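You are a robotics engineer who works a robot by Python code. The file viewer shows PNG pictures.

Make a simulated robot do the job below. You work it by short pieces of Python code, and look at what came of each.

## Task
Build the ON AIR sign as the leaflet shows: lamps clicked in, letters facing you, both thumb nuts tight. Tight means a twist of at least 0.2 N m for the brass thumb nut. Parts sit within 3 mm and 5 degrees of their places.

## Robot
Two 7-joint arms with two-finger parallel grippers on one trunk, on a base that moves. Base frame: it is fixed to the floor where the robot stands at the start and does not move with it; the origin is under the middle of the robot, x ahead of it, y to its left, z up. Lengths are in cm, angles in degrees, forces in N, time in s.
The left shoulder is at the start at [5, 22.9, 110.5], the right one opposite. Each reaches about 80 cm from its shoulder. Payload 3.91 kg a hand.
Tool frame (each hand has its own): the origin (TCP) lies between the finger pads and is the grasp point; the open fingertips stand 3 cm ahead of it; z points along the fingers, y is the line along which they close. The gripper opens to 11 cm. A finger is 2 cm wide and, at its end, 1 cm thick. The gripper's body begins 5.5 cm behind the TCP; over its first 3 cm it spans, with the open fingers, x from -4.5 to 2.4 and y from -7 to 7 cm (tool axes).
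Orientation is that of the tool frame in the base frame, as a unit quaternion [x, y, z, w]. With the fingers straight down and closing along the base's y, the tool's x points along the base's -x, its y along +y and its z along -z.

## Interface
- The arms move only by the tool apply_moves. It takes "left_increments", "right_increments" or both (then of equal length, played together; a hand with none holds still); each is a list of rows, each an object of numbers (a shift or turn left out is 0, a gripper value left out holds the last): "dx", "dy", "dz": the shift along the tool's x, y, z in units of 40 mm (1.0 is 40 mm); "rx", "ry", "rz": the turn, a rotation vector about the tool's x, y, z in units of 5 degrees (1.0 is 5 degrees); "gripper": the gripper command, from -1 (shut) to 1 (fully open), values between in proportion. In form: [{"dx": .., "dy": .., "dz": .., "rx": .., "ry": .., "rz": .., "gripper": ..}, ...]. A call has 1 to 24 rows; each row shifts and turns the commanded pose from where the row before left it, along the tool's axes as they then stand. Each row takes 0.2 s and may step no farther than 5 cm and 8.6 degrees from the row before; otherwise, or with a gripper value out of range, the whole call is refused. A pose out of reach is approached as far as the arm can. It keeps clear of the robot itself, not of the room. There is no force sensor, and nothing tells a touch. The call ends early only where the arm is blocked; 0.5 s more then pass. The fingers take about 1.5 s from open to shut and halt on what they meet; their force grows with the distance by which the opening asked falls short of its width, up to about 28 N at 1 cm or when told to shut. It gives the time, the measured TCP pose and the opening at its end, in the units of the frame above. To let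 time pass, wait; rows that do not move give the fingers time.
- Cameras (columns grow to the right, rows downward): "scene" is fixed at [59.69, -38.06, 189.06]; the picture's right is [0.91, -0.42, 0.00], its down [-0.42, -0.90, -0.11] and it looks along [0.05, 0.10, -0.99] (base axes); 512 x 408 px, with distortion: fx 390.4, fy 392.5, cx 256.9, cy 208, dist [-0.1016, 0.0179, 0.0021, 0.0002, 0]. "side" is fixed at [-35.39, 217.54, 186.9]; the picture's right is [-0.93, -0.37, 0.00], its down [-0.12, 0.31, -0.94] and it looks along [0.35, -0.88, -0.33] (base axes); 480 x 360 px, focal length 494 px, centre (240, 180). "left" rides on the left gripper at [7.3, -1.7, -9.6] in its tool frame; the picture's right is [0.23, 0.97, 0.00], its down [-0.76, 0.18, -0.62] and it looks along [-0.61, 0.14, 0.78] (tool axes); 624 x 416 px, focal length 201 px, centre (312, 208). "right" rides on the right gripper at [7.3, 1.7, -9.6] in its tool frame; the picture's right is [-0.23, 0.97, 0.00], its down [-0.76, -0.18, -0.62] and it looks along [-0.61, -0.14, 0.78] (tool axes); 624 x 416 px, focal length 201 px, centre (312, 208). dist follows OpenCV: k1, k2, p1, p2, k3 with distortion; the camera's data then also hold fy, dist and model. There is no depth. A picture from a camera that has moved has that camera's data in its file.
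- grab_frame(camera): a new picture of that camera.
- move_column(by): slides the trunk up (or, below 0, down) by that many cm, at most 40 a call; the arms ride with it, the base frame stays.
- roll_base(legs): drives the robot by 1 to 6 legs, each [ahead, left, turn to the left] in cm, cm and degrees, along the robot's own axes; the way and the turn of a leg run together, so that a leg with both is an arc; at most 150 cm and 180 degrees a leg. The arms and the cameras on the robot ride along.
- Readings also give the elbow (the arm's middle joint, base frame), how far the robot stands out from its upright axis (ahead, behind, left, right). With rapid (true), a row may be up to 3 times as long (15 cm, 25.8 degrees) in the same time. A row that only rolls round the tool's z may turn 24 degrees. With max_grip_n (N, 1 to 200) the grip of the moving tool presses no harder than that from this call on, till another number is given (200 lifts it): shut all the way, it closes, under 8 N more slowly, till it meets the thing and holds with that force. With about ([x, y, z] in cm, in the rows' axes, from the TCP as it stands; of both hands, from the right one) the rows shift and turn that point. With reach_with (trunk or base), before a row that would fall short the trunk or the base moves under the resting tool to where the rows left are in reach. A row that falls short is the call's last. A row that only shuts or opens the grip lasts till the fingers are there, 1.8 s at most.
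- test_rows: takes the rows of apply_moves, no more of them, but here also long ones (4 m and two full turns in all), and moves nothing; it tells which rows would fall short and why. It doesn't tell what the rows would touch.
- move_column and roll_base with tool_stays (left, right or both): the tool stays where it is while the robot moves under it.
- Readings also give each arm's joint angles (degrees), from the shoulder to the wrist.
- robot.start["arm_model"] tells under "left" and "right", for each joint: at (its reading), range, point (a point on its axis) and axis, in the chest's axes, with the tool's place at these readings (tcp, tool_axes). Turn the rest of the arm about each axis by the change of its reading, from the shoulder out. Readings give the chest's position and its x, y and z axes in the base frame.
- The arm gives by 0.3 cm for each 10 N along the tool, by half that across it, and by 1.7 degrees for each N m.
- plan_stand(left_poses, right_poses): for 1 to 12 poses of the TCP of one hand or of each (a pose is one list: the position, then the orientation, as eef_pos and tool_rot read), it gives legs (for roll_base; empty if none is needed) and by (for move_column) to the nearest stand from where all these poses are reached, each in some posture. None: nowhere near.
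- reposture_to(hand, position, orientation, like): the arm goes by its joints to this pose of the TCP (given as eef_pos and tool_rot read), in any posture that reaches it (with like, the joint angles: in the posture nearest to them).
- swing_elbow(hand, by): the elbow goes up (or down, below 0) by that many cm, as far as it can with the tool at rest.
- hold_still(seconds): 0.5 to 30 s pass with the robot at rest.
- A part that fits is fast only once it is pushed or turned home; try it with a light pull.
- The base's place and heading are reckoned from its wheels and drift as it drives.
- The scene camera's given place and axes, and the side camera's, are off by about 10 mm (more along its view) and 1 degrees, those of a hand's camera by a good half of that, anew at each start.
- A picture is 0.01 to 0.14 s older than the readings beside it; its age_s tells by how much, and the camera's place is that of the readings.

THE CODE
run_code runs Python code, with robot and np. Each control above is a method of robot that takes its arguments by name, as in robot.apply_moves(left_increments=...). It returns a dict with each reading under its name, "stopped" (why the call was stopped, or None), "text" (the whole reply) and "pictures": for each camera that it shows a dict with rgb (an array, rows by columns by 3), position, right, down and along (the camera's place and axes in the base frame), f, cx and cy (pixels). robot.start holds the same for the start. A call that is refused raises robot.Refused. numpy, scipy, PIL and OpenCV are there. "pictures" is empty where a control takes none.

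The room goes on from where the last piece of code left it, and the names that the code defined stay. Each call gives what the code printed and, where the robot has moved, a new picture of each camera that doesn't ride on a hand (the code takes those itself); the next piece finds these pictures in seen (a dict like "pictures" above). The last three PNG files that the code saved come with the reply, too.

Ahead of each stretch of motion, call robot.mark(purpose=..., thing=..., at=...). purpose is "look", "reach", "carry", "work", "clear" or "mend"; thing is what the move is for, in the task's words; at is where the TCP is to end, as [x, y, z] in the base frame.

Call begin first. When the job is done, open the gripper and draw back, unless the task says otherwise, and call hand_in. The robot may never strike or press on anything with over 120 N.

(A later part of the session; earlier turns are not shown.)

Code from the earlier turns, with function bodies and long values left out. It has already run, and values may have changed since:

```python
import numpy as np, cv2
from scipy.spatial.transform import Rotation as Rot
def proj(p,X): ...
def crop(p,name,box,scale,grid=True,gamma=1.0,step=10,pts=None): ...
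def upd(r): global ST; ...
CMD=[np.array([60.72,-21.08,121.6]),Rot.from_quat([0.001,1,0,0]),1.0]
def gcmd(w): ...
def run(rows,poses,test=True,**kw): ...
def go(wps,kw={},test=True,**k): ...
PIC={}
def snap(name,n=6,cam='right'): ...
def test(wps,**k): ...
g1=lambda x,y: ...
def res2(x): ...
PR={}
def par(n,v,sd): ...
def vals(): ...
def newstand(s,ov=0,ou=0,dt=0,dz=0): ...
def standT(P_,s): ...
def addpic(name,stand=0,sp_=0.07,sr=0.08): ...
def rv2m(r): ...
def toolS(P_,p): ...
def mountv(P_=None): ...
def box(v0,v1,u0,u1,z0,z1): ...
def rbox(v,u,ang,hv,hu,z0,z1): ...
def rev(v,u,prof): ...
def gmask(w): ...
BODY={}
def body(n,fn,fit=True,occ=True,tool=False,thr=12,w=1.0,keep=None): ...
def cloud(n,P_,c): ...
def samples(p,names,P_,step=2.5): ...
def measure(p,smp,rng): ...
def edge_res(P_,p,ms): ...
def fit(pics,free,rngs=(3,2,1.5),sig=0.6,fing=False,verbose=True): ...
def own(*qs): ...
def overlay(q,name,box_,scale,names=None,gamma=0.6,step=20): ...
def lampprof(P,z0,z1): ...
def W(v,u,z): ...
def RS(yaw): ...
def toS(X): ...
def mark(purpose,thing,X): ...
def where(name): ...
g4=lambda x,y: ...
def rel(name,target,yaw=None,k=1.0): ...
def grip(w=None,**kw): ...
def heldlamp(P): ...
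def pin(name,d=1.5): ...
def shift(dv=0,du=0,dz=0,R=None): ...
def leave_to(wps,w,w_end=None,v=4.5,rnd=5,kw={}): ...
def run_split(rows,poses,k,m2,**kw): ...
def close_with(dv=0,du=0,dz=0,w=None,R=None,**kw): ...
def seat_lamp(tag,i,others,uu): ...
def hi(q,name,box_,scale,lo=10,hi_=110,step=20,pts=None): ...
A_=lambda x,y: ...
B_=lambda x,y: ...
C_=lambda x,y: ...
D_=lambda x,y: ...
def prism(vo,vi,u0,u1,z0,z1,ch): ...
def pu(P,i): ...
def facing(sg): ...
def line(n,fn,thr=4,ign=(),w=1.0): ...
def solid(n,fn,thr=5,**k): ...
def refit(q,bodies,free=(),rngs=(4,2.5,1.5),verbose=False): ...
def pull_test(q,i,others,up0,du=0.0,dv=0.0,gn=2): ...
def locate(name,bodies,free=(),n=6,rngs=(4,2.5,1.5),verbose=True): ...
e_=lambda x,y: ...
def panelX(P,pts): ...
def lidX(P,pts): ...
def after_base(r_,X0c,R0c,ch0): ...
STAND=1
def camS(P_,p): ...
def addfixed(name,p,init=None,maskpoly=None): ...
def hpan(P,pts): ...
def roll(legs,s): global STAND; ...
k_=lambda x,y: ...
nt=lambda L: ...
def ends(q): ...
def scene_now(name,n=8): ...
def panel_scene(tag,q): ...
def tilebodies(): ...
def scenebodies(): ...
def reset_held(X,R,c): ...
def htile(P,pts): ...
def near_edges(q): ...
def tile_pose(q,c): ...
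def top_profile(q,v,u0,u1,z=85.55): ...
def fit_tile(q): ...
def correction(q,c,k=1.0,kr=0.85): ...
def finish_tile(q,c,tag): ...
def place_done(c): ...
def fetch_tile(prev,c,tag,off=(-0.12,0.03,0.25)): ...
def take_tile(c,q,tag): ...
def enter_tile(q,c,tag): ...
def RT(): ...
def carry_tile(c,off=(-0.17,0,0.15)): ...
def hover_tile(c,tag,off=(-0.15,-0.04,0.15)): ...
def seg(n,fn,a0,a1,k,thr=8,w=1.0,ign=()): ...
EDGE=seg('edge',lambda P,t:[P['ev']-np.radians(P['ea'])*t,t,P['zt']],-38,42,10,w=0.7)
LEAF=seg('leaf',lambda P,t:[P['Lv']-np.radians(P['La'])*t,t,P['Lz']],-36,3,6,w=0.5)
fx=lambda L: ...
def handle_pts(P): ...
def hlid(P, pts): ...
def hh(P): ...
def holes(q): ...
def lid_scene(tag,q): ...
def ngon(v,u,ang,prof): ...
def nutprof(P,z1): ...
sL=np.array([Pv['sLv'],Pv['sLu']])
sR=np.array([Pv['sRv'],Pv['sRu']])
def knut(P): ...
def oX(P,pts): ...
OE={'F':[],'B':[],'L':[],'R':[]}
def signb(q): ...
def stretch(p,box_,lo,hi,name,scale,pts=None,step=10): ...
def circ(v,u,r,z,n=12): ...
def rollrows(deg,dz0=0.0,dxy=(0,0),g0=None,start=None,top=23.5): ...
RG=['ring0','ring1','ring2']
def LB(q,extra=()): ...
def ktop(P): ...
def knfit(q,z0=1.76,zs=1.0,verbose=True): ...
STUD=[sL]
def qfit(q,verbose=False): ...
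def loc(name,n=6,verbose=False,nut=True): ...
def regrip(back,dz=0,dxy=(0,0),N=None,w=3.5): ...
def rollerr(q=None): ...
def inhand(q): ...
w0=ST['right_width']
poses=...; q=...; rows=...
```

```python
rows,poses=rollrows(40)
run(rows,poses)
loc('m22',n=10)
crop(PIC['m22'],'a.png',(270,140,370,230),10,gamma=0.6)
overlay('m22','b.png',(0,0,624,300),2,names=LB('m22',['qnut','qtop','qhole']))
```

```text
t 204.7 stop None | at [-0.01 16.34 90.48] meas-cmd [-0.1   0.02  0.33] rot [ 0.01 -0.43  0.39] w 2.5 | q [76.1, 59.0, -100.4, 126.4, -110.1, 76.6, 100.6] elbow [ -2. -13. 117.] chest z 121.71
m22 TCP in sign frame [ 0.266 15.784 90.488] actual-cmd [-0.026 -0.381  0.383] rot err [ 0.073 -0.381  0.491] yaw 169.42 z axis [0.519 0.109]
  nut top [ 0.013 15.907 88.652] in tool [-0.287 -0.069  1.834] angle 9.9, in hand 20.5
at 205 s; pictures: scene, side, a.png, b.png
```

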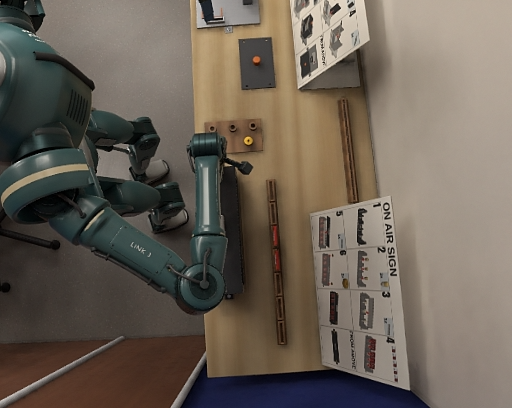

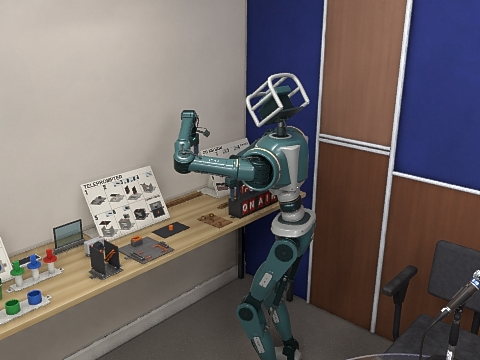

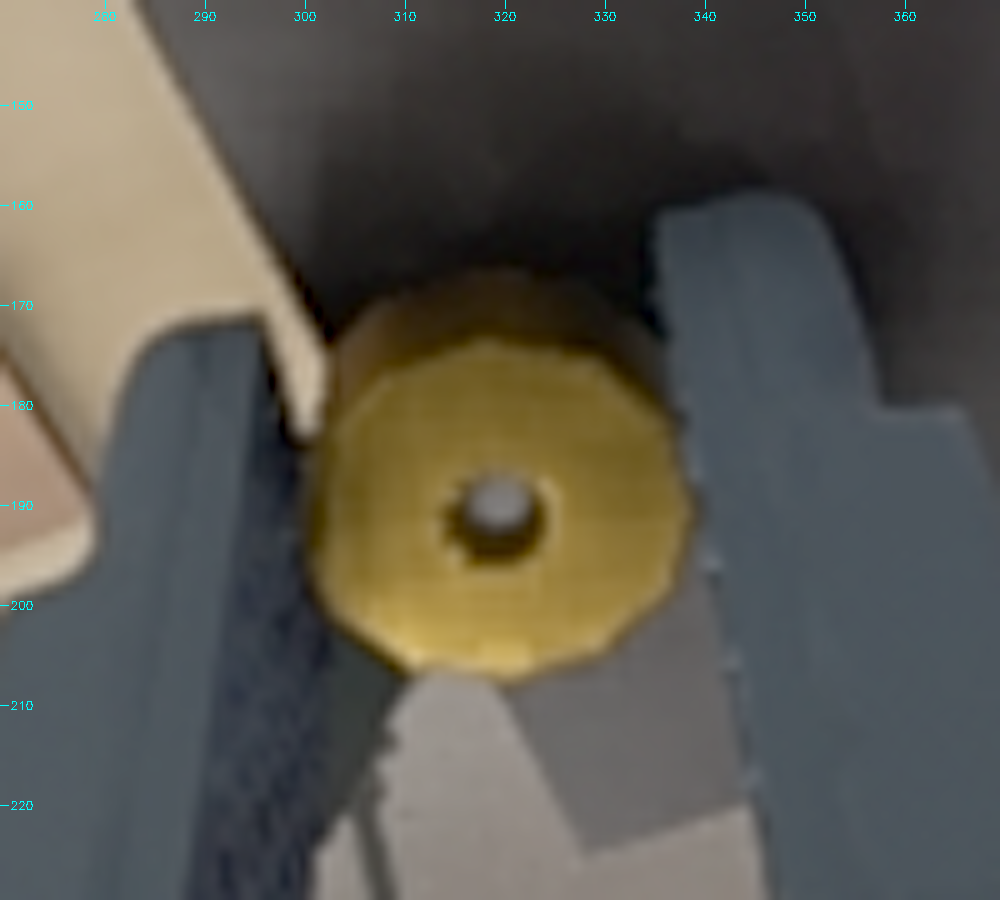

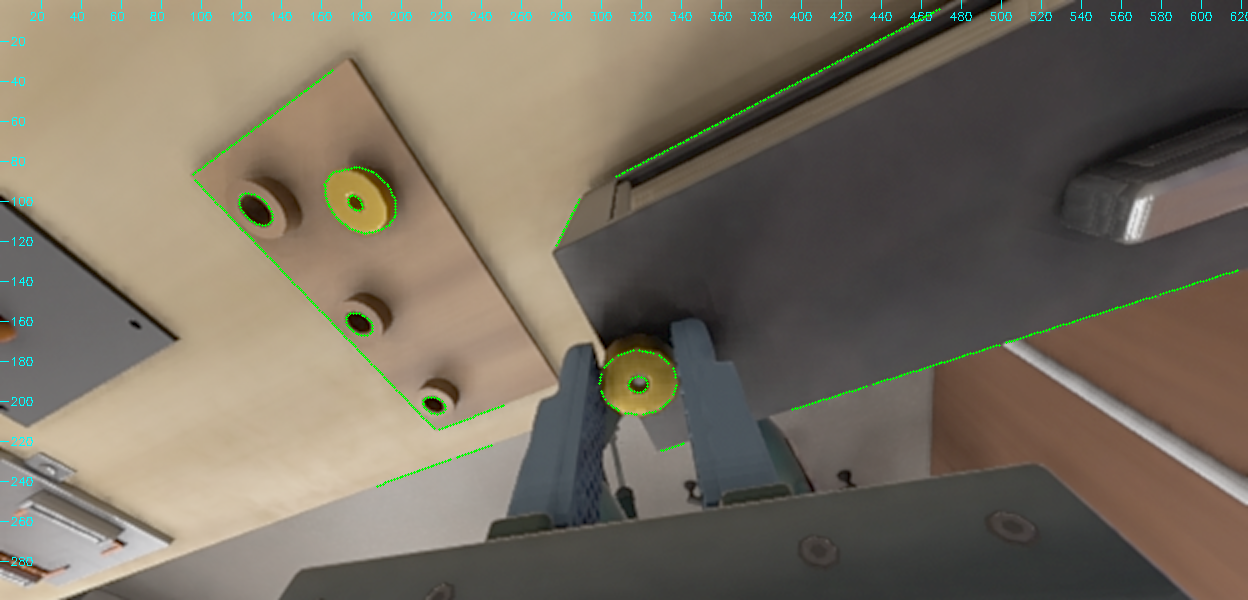

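```python
regrip(5.5,N=200,w=3.1)
loc('m23',n=10)
rows,poses=rollrows(50,top=16)
run(rows,poses)
loc('m24',n=10)
crop(PIC['m23'],'a.png',(270,140,370,230),10,gamma=0.6)
crop(PIC['m24'],'b.png',(270,140,370,230),10,gamma=0.6)
```

```text
t 206.6 stop None | at [-0.2  16.32 90.46] meas-cmd [-0.29 -0.    0.31] rot [-0.12 -0.1   0.31] w 2.43 | q [76.2, 58.9, -100.6, 126.3, -109.7, 76.6, 95.3] elbow [ -2. -13. 117.] chest z 121.71
m23 TCP in sign frame [ 0.104 15.828 90.485] actual-cmd [-0.187 -0.337  0.38 ] rot err [-0.078 -0.056  0.362] yaw 174.79 z axis [ 0.195 -0.043]
  nut top [ 0.013 15.909 88.682] in tool [-0.104 -0.074  1.802] angle 10.9, in hand 16.1
 t 208.0 stop None | at [-0.15 16.31 90.46] meas-cmd [-0.24 -0.02  0.31] rot [-0.21 -0.05  0.95] w 2.48 | q [73.2, 59.2, -96.7, 126.4, -110.0, 78.6, 143.9] elbow [ -2. -13. 116.] chest z 121.49
m24 TCP in sign frame [ 0.052 15.783 90.462] actual-cmd [-0.239 -0.382  0.357] rot err [-0.163  0.022  1.201] yaw 125.63 z axis [ 0.119 -0.127]
  nut top [-0.017 15.901 88.626] in tool [-0.142 -0.012  1.835] angle 0.5, in hand 24.9
at 208 s; pictures: scene, side, a.png, b.png
```

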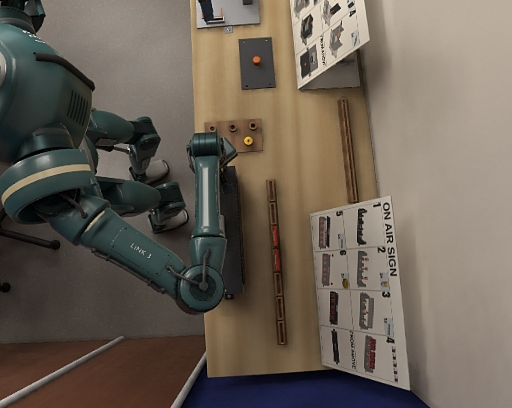

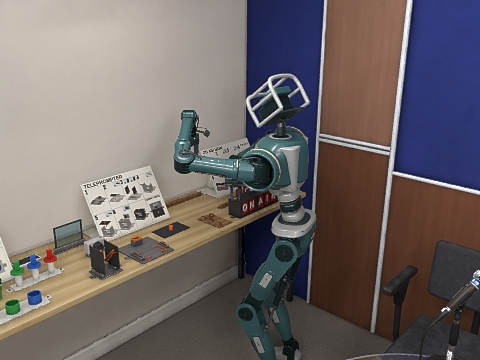

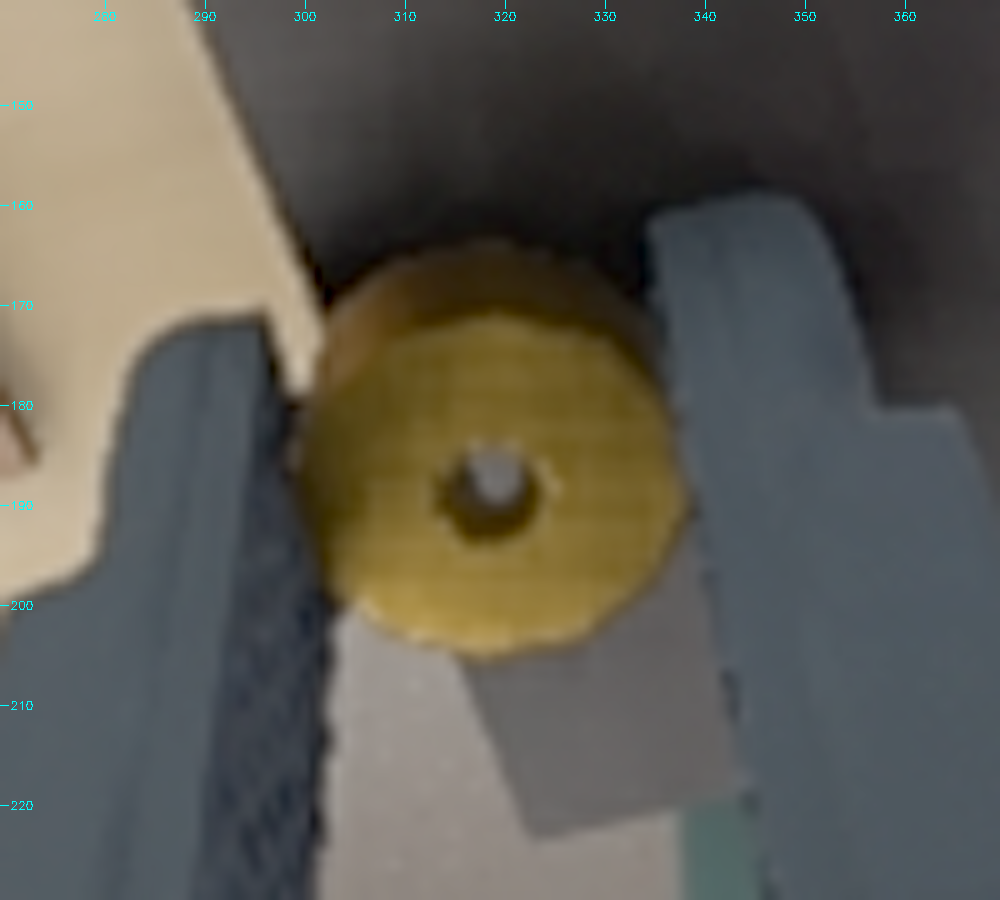

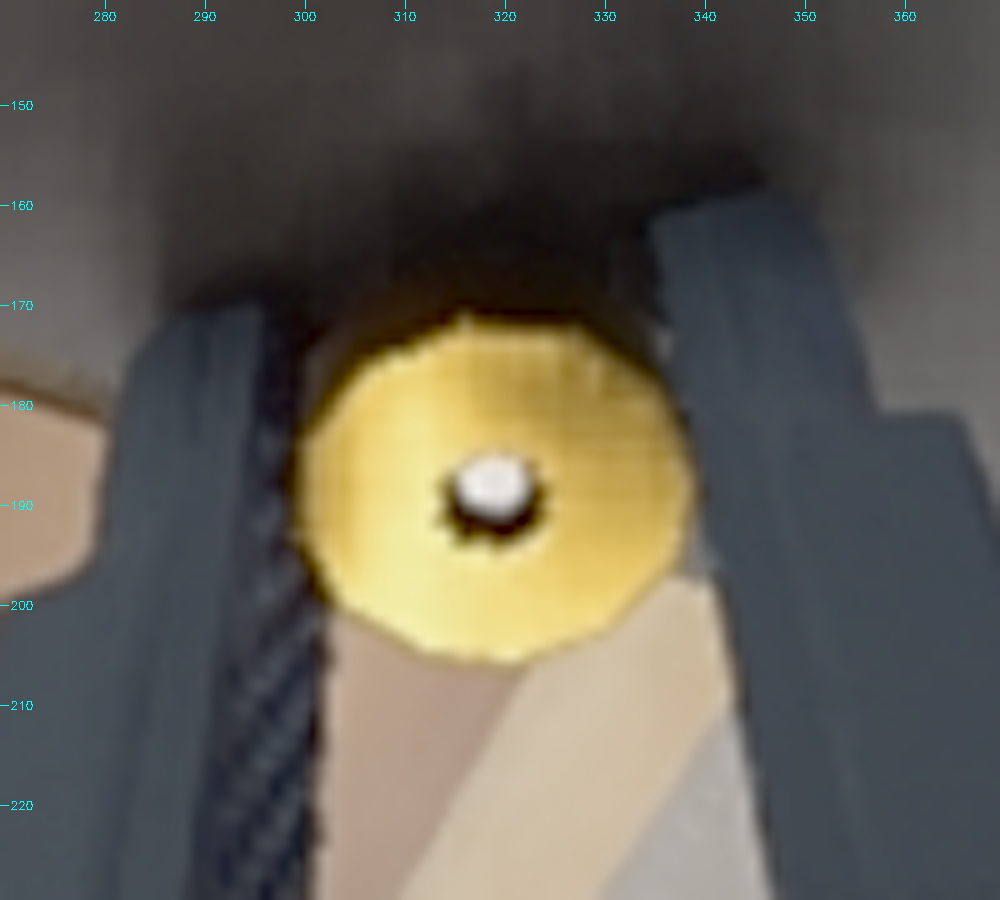

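```python
mark('clear','brass thumb nut',shift(0,0,3.5)[0])
grip(3.7)
loc('m25',n=10)
print('spring-back',rollerr('m24')-rollerr('m25'))
crop(PIC['m25'],'a.png',(270,140,370,230),10,gamma=0.6)
Pv=vals(); nn2=np.array([Pv['n2v'],Pv['n2u']])
wps=[shift(0,0,2.6,RS(132)),(W(5.5,22.5,93.6),RS(180)),(W(nn2[0]+0.35,nn2[1],89.5),RS(219)),(W(nn2[0]+0.35,nn2[1],85.3),RS(226))]
test(wps)
```

```text
t 208.6 stop None | at [ 0.28 16.54 90.43] meas-cmd [0.19 0.21 0.28] rot [-0.06 -0.33  0.06] w 3.62 | q [73.2, 58.9, -96.4, 126.0, -110.1, 78.5, 144.7] elbow [ -2. -13. 116.] chest z 121.43
m25 TCP in sign frame [ 0.354 15.964 90.485] actual-cmd [ 0.062 -0.201  0.381] rot err [ 0.051 -0.293  0.238] yaw 124.67 z axis [0.432 0.086]
  nut top [-0.043 15.886 88.539] in tool [-0.168  0.384  1.944] angle 1.3, in hand 26.6
spring-back 0.9627294917395699
every row is in reach
at 209 s; pictures: scene, side, a.png
```

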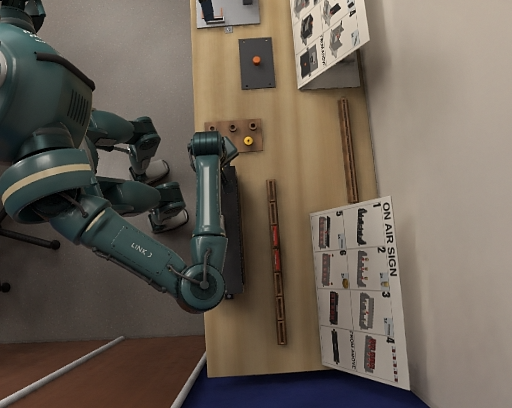

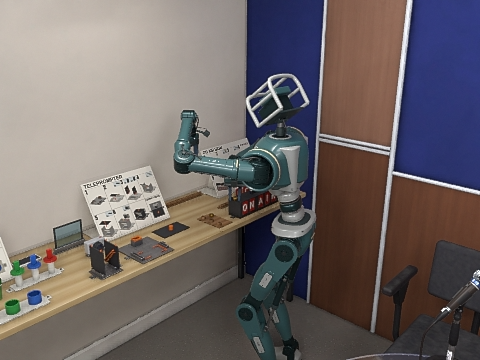

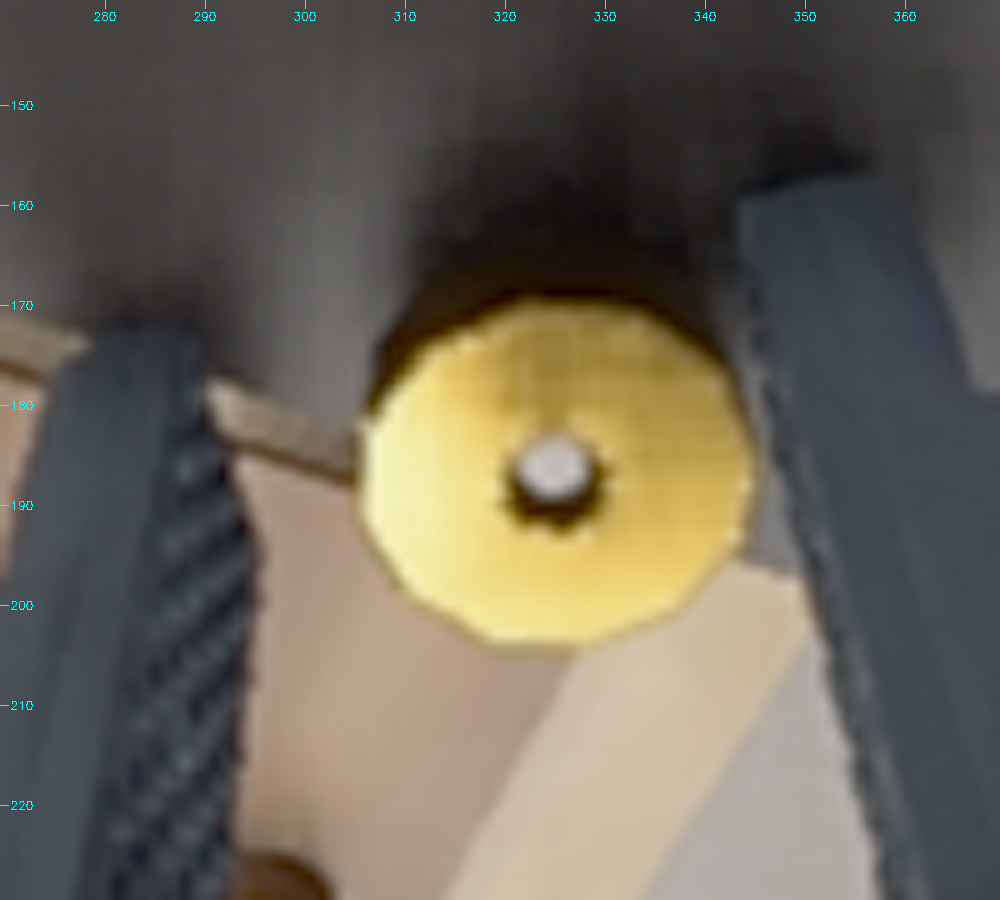

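```python
wps=[shift(-0.1,-0.05,2.4),(W(5.5,22.5,93.8),RS(178)),(W(nn2[0]+0.3,nn2[1],89.5),RS(218)),(W(nn2[0]+0.3,nn2[1],85.3),RS(226))]
mark('reach','brass thumb nut',W(nn2[0],nn2[1],81.45))
go(wps,v=3.2,wv=7.5,rnd=[0.8,3.0,1.5],grip=gcmd(4.2),gspan=(0,0.1))
body('nutL',lambda P:ngon(sL[0],sL[1],1.0,nutprof(P,88.65)),fit=False)
SKIP=[]; BODY['tray']['keep']=None
snap('r1',6); addpic('r1',STAND,sp_=0.15)
for i in range(6): PR[f'r1_{i}'][0]=PR[f'm2_{i}'][0]
fit({'r1':LB('r1',['nutL'])},own('r1'),rngs=(5,3,2,1.5)); where('r1')
overlay('r1','a.png',(0,0,624,300),2)
overlay('r1','b.png',(280,120,360,200),10,step=10)
```

```text
t 212.6 stop None | at [ 7.9  26.05 85.58] meas-cmd [-0.48 -0.04  0.24] rot [-0.   -0.    0.18] w 4.22 | q [75.7, 36.5, -101.6, 96.3, -104.3, 71.7, 36.7] elbow [  3.  -2. 115.] chest z 121.21
r1 329 mad 0.26 dp [-0.13  0.06 -0.12  0.    0.1   0.39]

r1 TCP in sign frame [ 8.069 25.771 85.42 ] actual-cmd [-0.605 -0.082  0.12 ] rot err [-0.047  0.022  0.601] yaw -133.40 z axis [-0.022 -0.048]
at 213 s; pictures: scene, side, a.png, b.png
```

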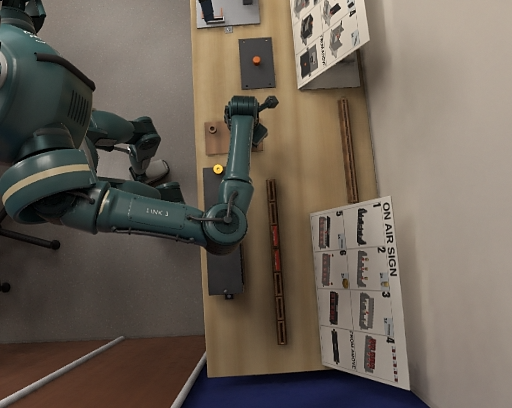

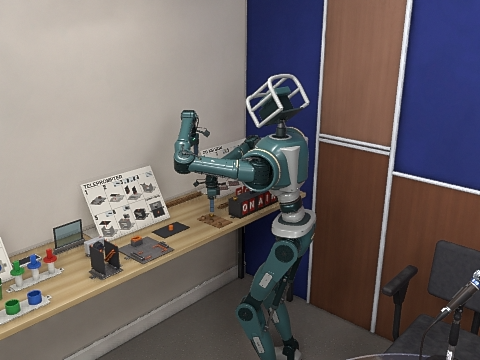

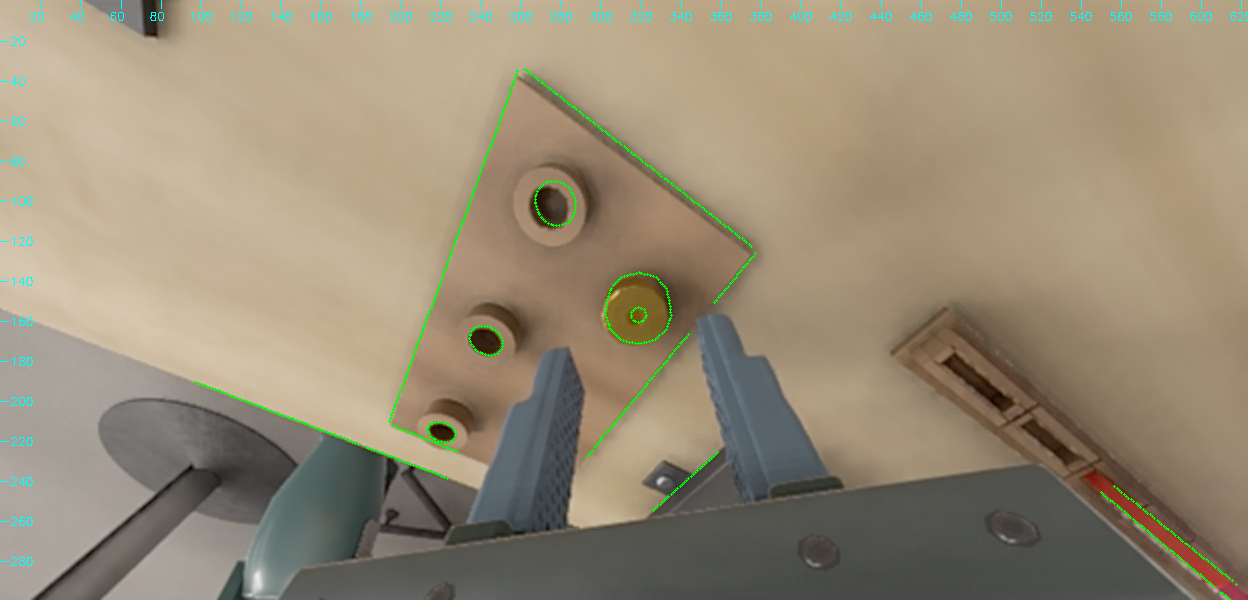

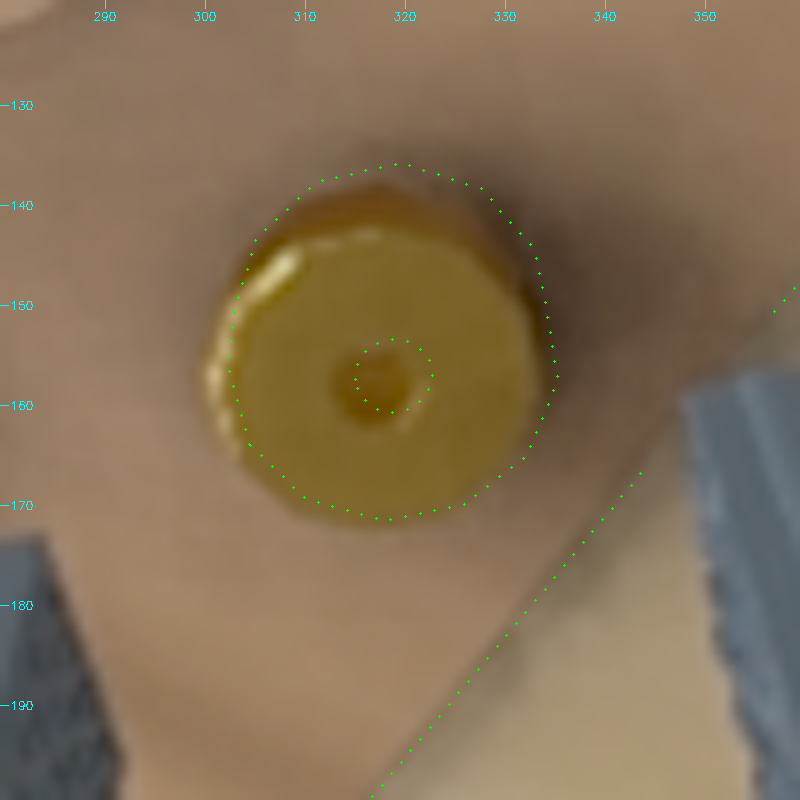

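```python
B2=RG+['gnut2','nuth2','plate','wallL','olid','nutL']+list(EDGE)
for k in own('r1'): PR[k][0]=0
fit({'r1':B2},own('r1'),rngs=(5,4,3,2,1.5)); where('r1')
fit({'r1':B2},own('r1')+['G2v','G2u'],rngs=(2,1.5)); where('r1')
overlay('r1','a.png',(150,20,400,280),4.5,names=B2+['tray'])
overlay('r1','b.png',(280,120,360,200),10,step=10)
```

```text
r1 174 mad 0.20 dp [ 0.06 -0.04  0.04  0.19  0.04  0.05]

r1 TCP in sign frame [ 8.275 25.746 85.576] actual-cmd [-0.398 -0.107  0.276] rot err [0.151 0.032 0.267] yaw -133.73 z axis [-0.033  0.151]
r1 182 mad 0.16 dp [ 0.06 -0.03  0.04  0.17  0.03  0.07]
G2v 9.988±0.022; G2u 30.467±0.021
r1 TCP in sign frame [ 8.273 25.757 85.583] actual-cmd [-0.401 -0.097  0.283] rot err [0.14  0.014 0.279] yaw -133.72 z axis [-0.014  0.14 ]
at 213 s; pictures: a.png, b.png
```

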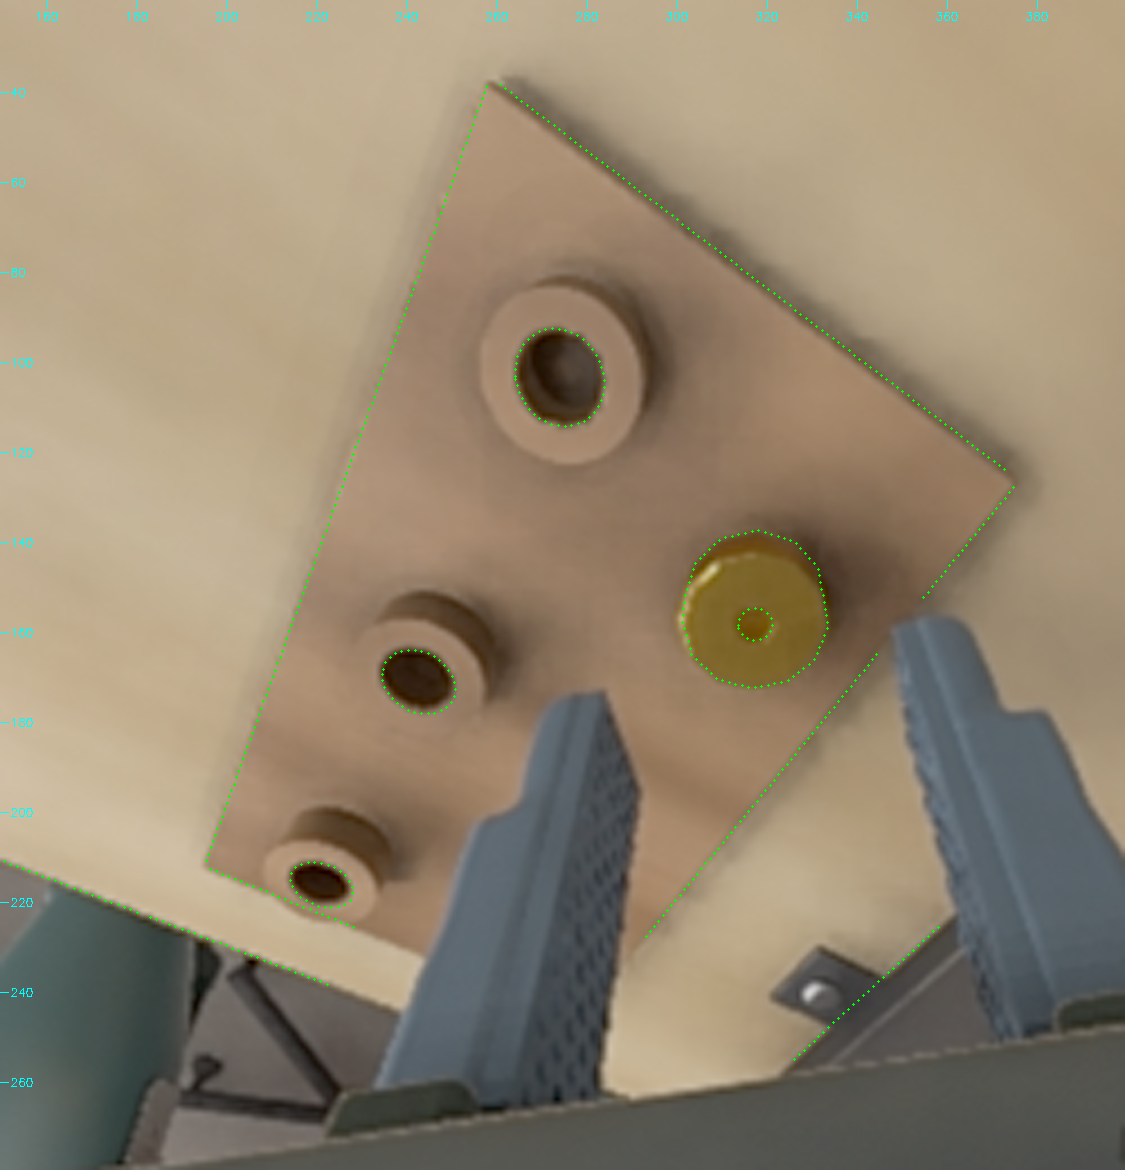

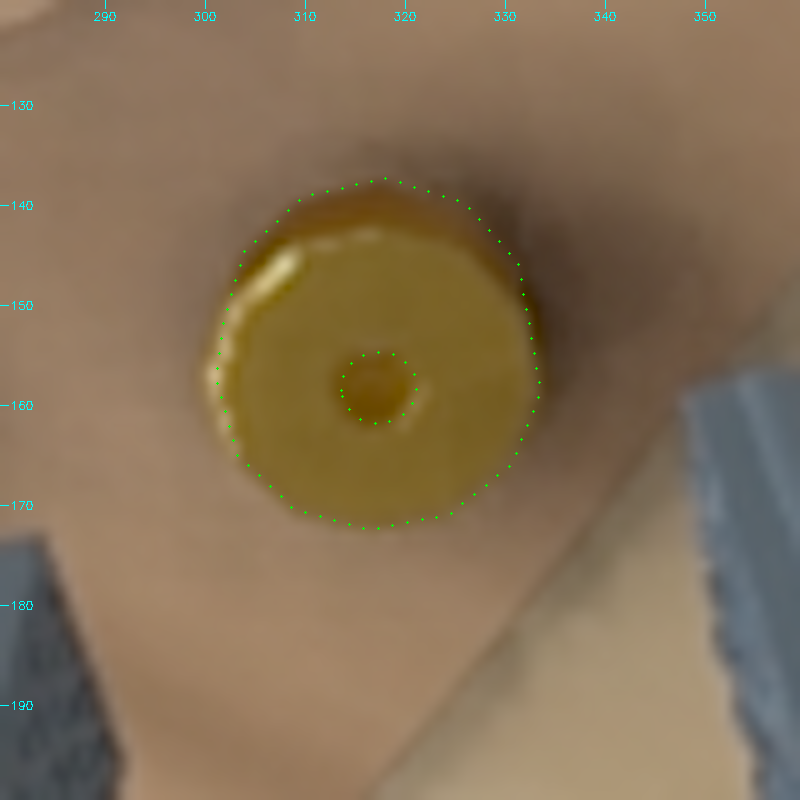

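```python
go([rel('r1',(nn2[0],nn2[1],81.45),yaw=226)],v=1.2,grip=gcmd(3.6),gspan=(0,0.6))
snap('r2',6); addpic('r2',STAND,sp_=0.15)
for i in range(6): PR[f'r2_{i}'][0]=PR[f'r1_{i}'][0]
fit({'r2':B2},own('r2'),rngs=(4,3,2,1.5)); where('r2')
overlay('r2','a.png',(150,20,400,280),4.5,names=B2+['tray'])
```

```text
t 214.6 stop None | at [ 8.3  26.36 81.53] meas-cmd [-0.19  0.18  0.32] rot [ 0.14  0.01 -0.01] w 3.63 | q [71.5, 34.0, -102.7, 90.7, -106.7, 67.8, 35.5] elbow [  2.  -1. 112.] chest z 121.21
r2 169 mad 0.16 dp [-0.02 -0.11  0.09  0.1   0.06  0.13]

r2 TCP in sign frame [ 8.56  25.983 81.558] actual-cmd [-0.214  0.033  0.391] rot err [0.159 0.158 0.167] yaw -134.11 z axis [-0.144  0.019]
at 215 s; pictures: scene, side, a.png
```

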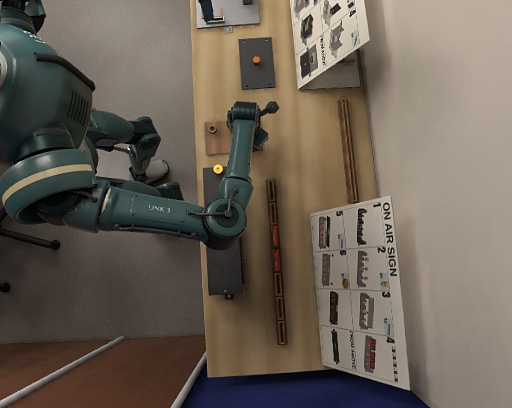

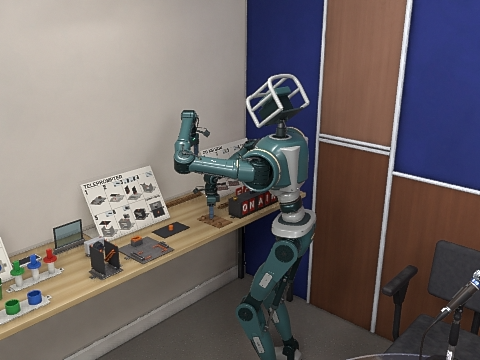

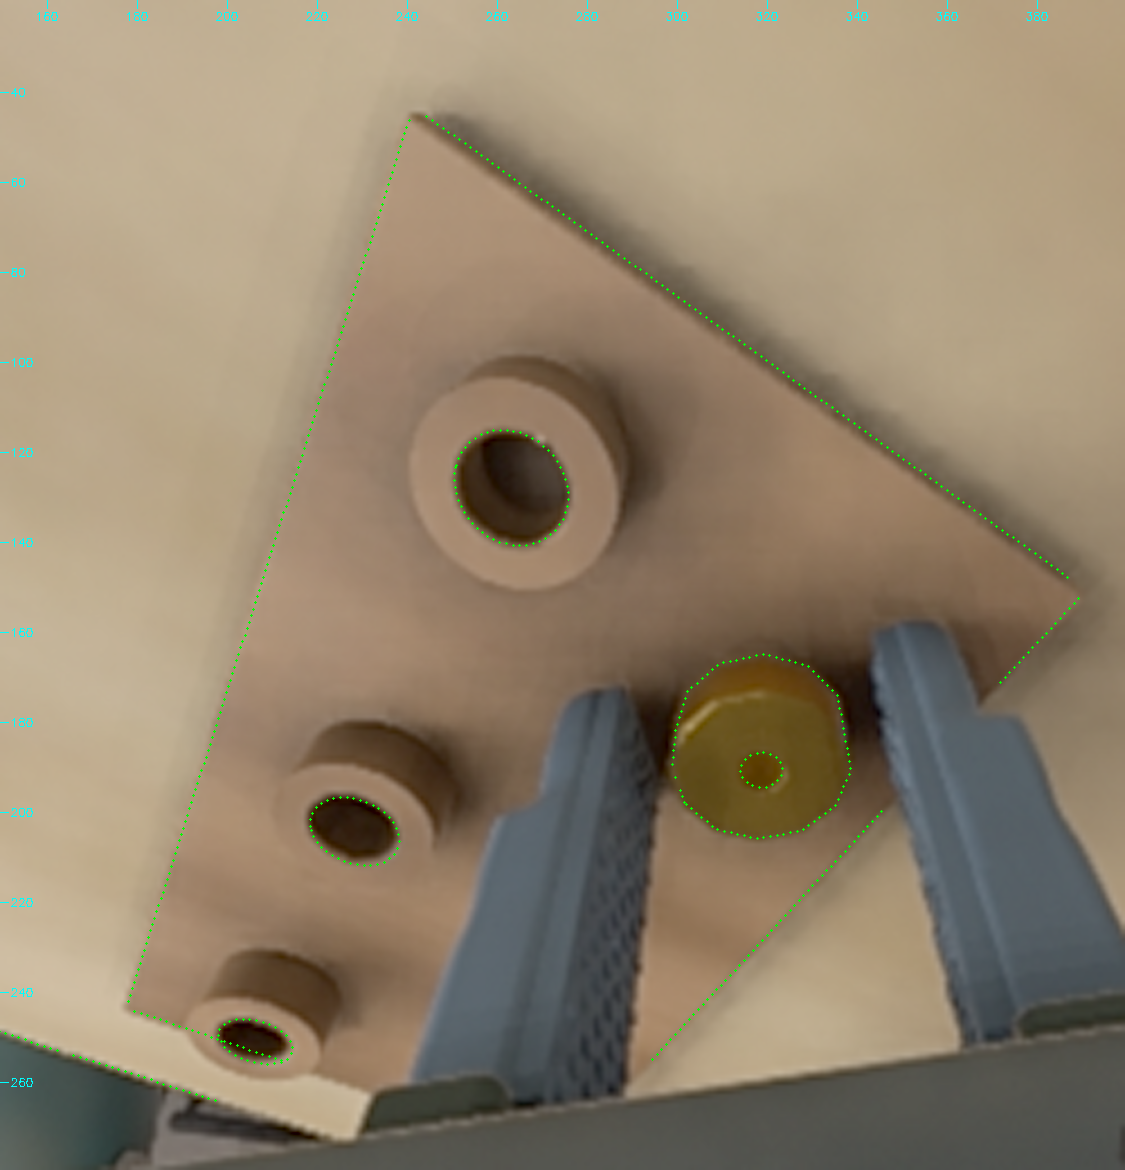

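```python
close_with(-0.2,-0.14,-0.1,w=3.1)
snap('r3',6); addpic('r3',STAND,sp_=0.15)
for i in range(6): PR[f'r3_{i}'][0]=PR[f'r2_{i}'][0]
fit({'r3':[b for b in B2 if b not in('gnut2','nuth2')]+['knut']},own('r3'),rngs=(4,3,2,1.5)); X_,R_=where('r3')
knfit('r3',z0=X_[2]-79.694,zs=0.02)
overlay('r3','a.png',(270,140,370,230),10,step=10)
```

```text
t 215.9 stop None | at [ 8.06 26.18 81.5 ] meas-cmd [-0.23  0.14  0.39] rot [ 0.46 -0.05  0.21] w 2.44 | q [71.5, 34.4, -102.7, 91.2, -107.1, 67.5, 35.7] elbow [  2.  -1. 112.] chest z 121.21
r3 134 mad 0.11 dp [ 0.1  -0.    0.2   0.02  0.01  0.07]

r3 TCP in sign frame [ 8.473 25.884 81.597] actual-cmd [-0.102  0.074  0.53 ] rot err [ 0.37  -0.159  0.193] yaw -134.09 z axis [0.172 0.231]
r3 5 mad 0.33 dp [ 0.1  -0.    0.2   0.02  0.01  0.07]
Kx -0.113±0.050; Ky -0.038±0.036; Kz 1.901±0.020; Ka 21.074±8.339
nut top at [ 8.372 25.836 79.695]
at 216 s; pictures: scene, side, a.png
```

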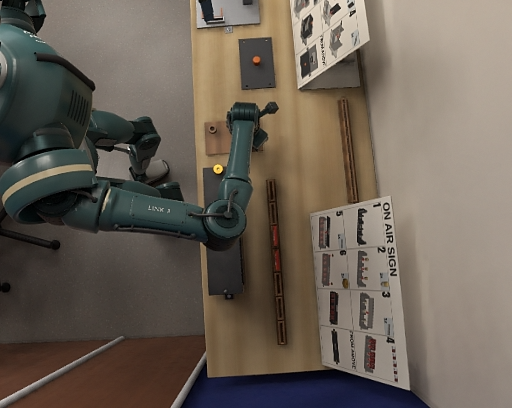

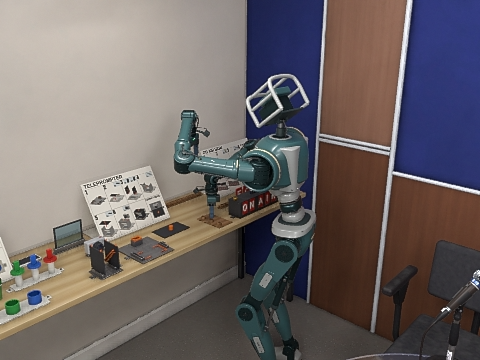

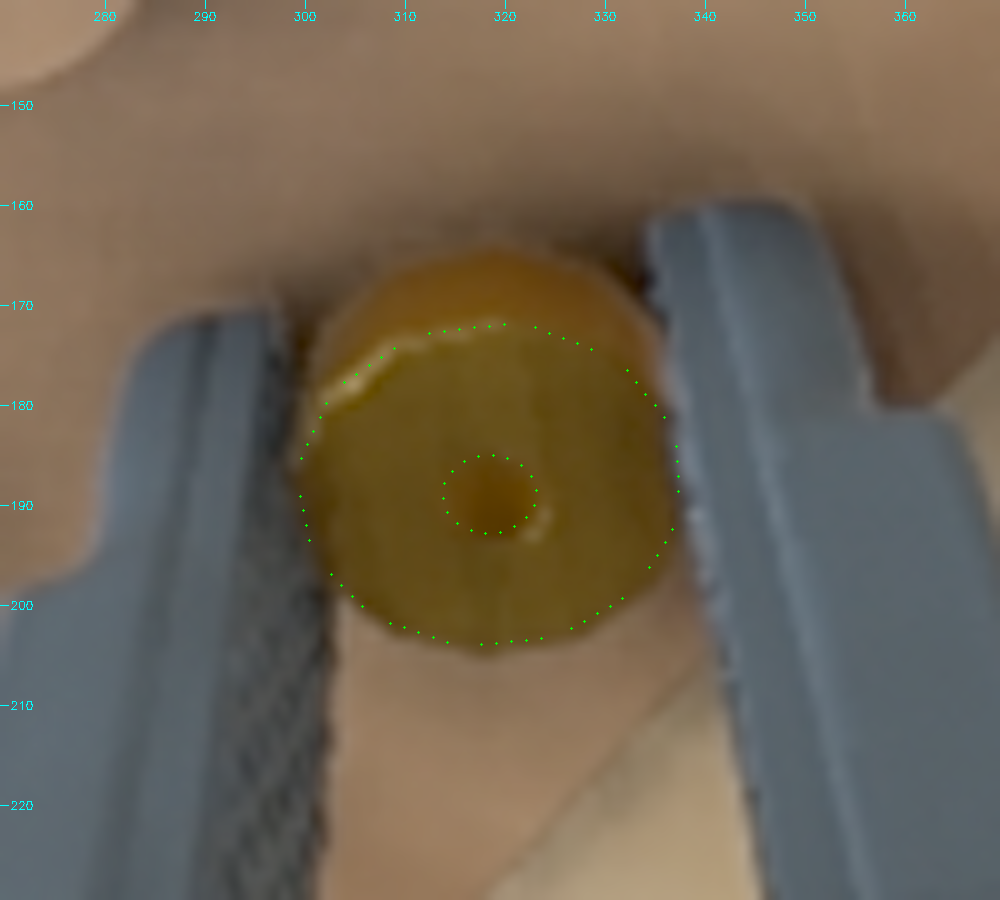

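```python
KZ2=1.87
wps=[shift(0,0,4.0),(W(7.0,21.5,94.6),RS(262)),(W(sR[0]+0.15,sR[1],94.8),RS(366)),(W(sR[0]+0.15,sR[1],93.2),RS(368))]
test(wps)
mark('carry','brass thumb nut',W(sR[0],sR[1],90.9))
go(wps,v=3.6,wv=7.8,rnd=[2.5,4.0,1.2])
snap('r4',8); addpic('r4',STAND,sp_=0.2)
crop(PIC['r4'],'a.png',(0,0,624,416),2,gamma=0.7,step=50)
print(ST["right joints allow a turn about the tool's z of"])
```

```text
every row is in reach
 t 222.0 stop None | at [  0.04 -15.8   93.25] meas-cmd [-0.23 -0.05  0.01] rot [ 0.28 -0.17  0.22] w 2.43 | q [84.9, 113.3, -106.3, 116.4, -97.7, 70.1, -164.5] elbow [-26. -26. 123.] chest z 122.32
[340.0, 0.0]
at 222 s; pictures: scene, side, a.png
```

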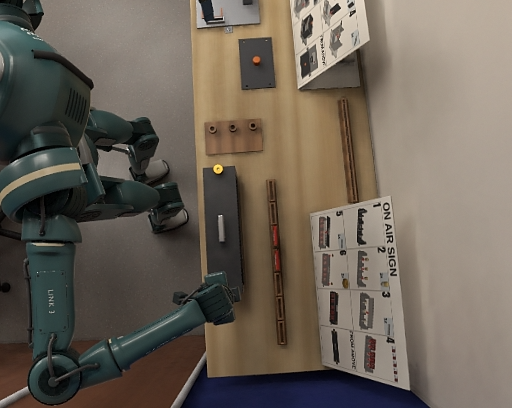

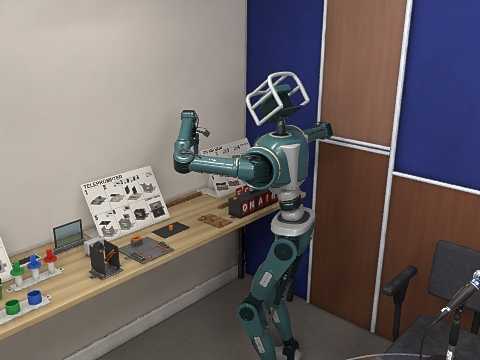

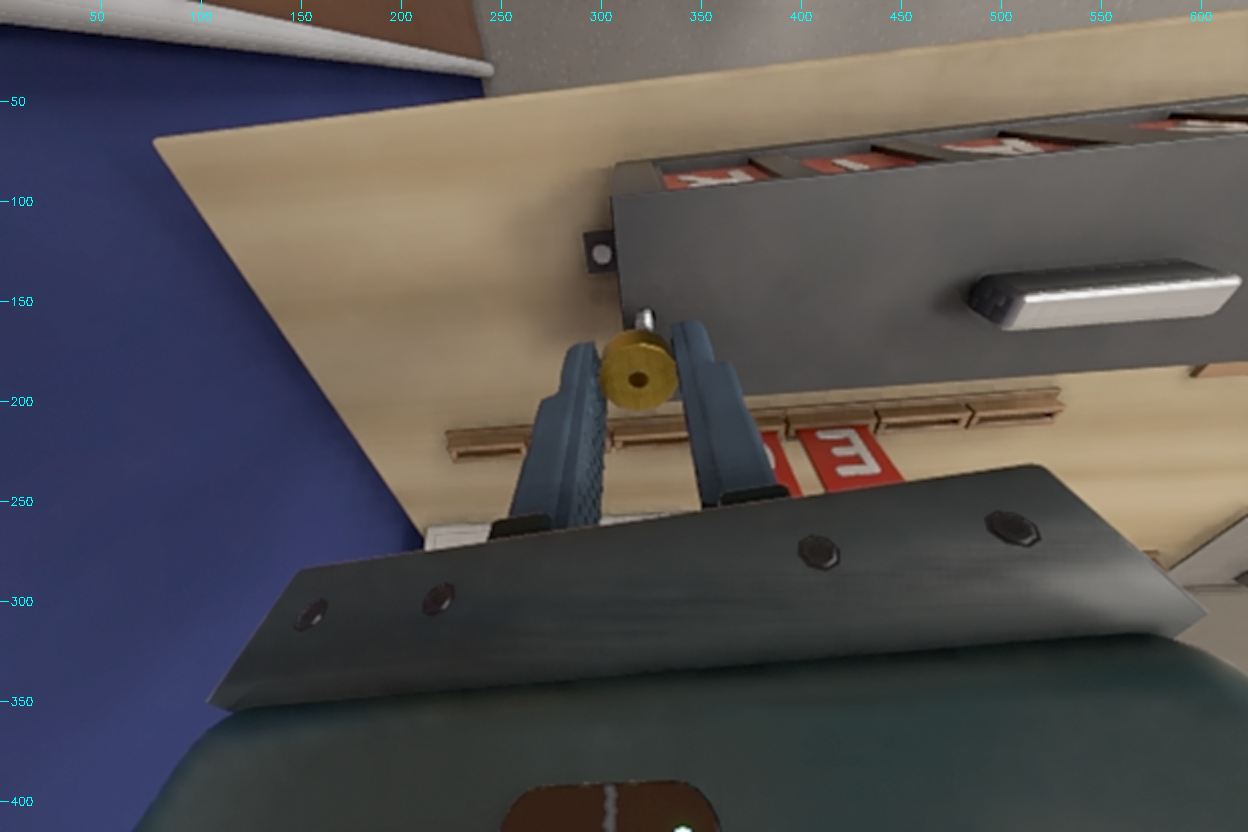

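```python
print(Pv['Ov'],Pv['Ou'],Pv['Oa'],Pv['Ohv'],Pv['Ohu'])
STUD[0]=sR
PR['Kz'][:]=[KZ2,KZ2,0.03]
def LB(q,extra=()):
    b=signb(q)+['tray']+RG+['tileE','tileC','nutL']+list(LEAF)+list(extra)
    return [x for x in b if x not in SKIP]
SKIP=['tray','studL']
fit({'r4':LB('r4',['knut'])},own('r4'),rngs=(6,4,3,2,1.5)); where('r4')
BODY['ktop']['thr']=10
knfit('r4',z0=KZ2,zs=0.02)
overlay('r4','a.png',(0,0,624,300),2,names=LB('r4',['knut','ktop','khole']))
overlay('r4','b.png',(280,130,370,215),11,step=10,names=LB('r4',['knut','ktop','khole'])+OE['R'])
Pv=vals(); stretch(PIC['r4'],(305,145,340,175),10,200,'c.png',30,pts=proj(camS(Pv,PIC['r4']),circ(sR[0],sR[1],0.3,87.0)),step=5)
```

```text
-0.015723196456406765 0.12091601494136188 0.13195737090018345 4.419237476715146 16.82858104133977
r4 459 mad 0.12 dp [-0.13 -0.14  0.14 -0.05  0.02  0.15]

r4 TCP in sign frame [ -0.085 -16.222  93.338] actual-cmd [-0.279 -0.313  0.138] rot err [ 0.139 -0.154  0.307] yaw 8.31 z axis [0.154 0.139]
r4 34 mad 0.43 dp [-0.13 -0.14  0.14 -0.05  0.02  0.15]
Kx -0.072±0.020; Ky 0.018±0.017; Kz 1.865±0.020; Ka 16.140±4.092
nut top at [ -0.012 -16.189  91.473]
at 222 s; pictures: a.png, b.png, c.png
```

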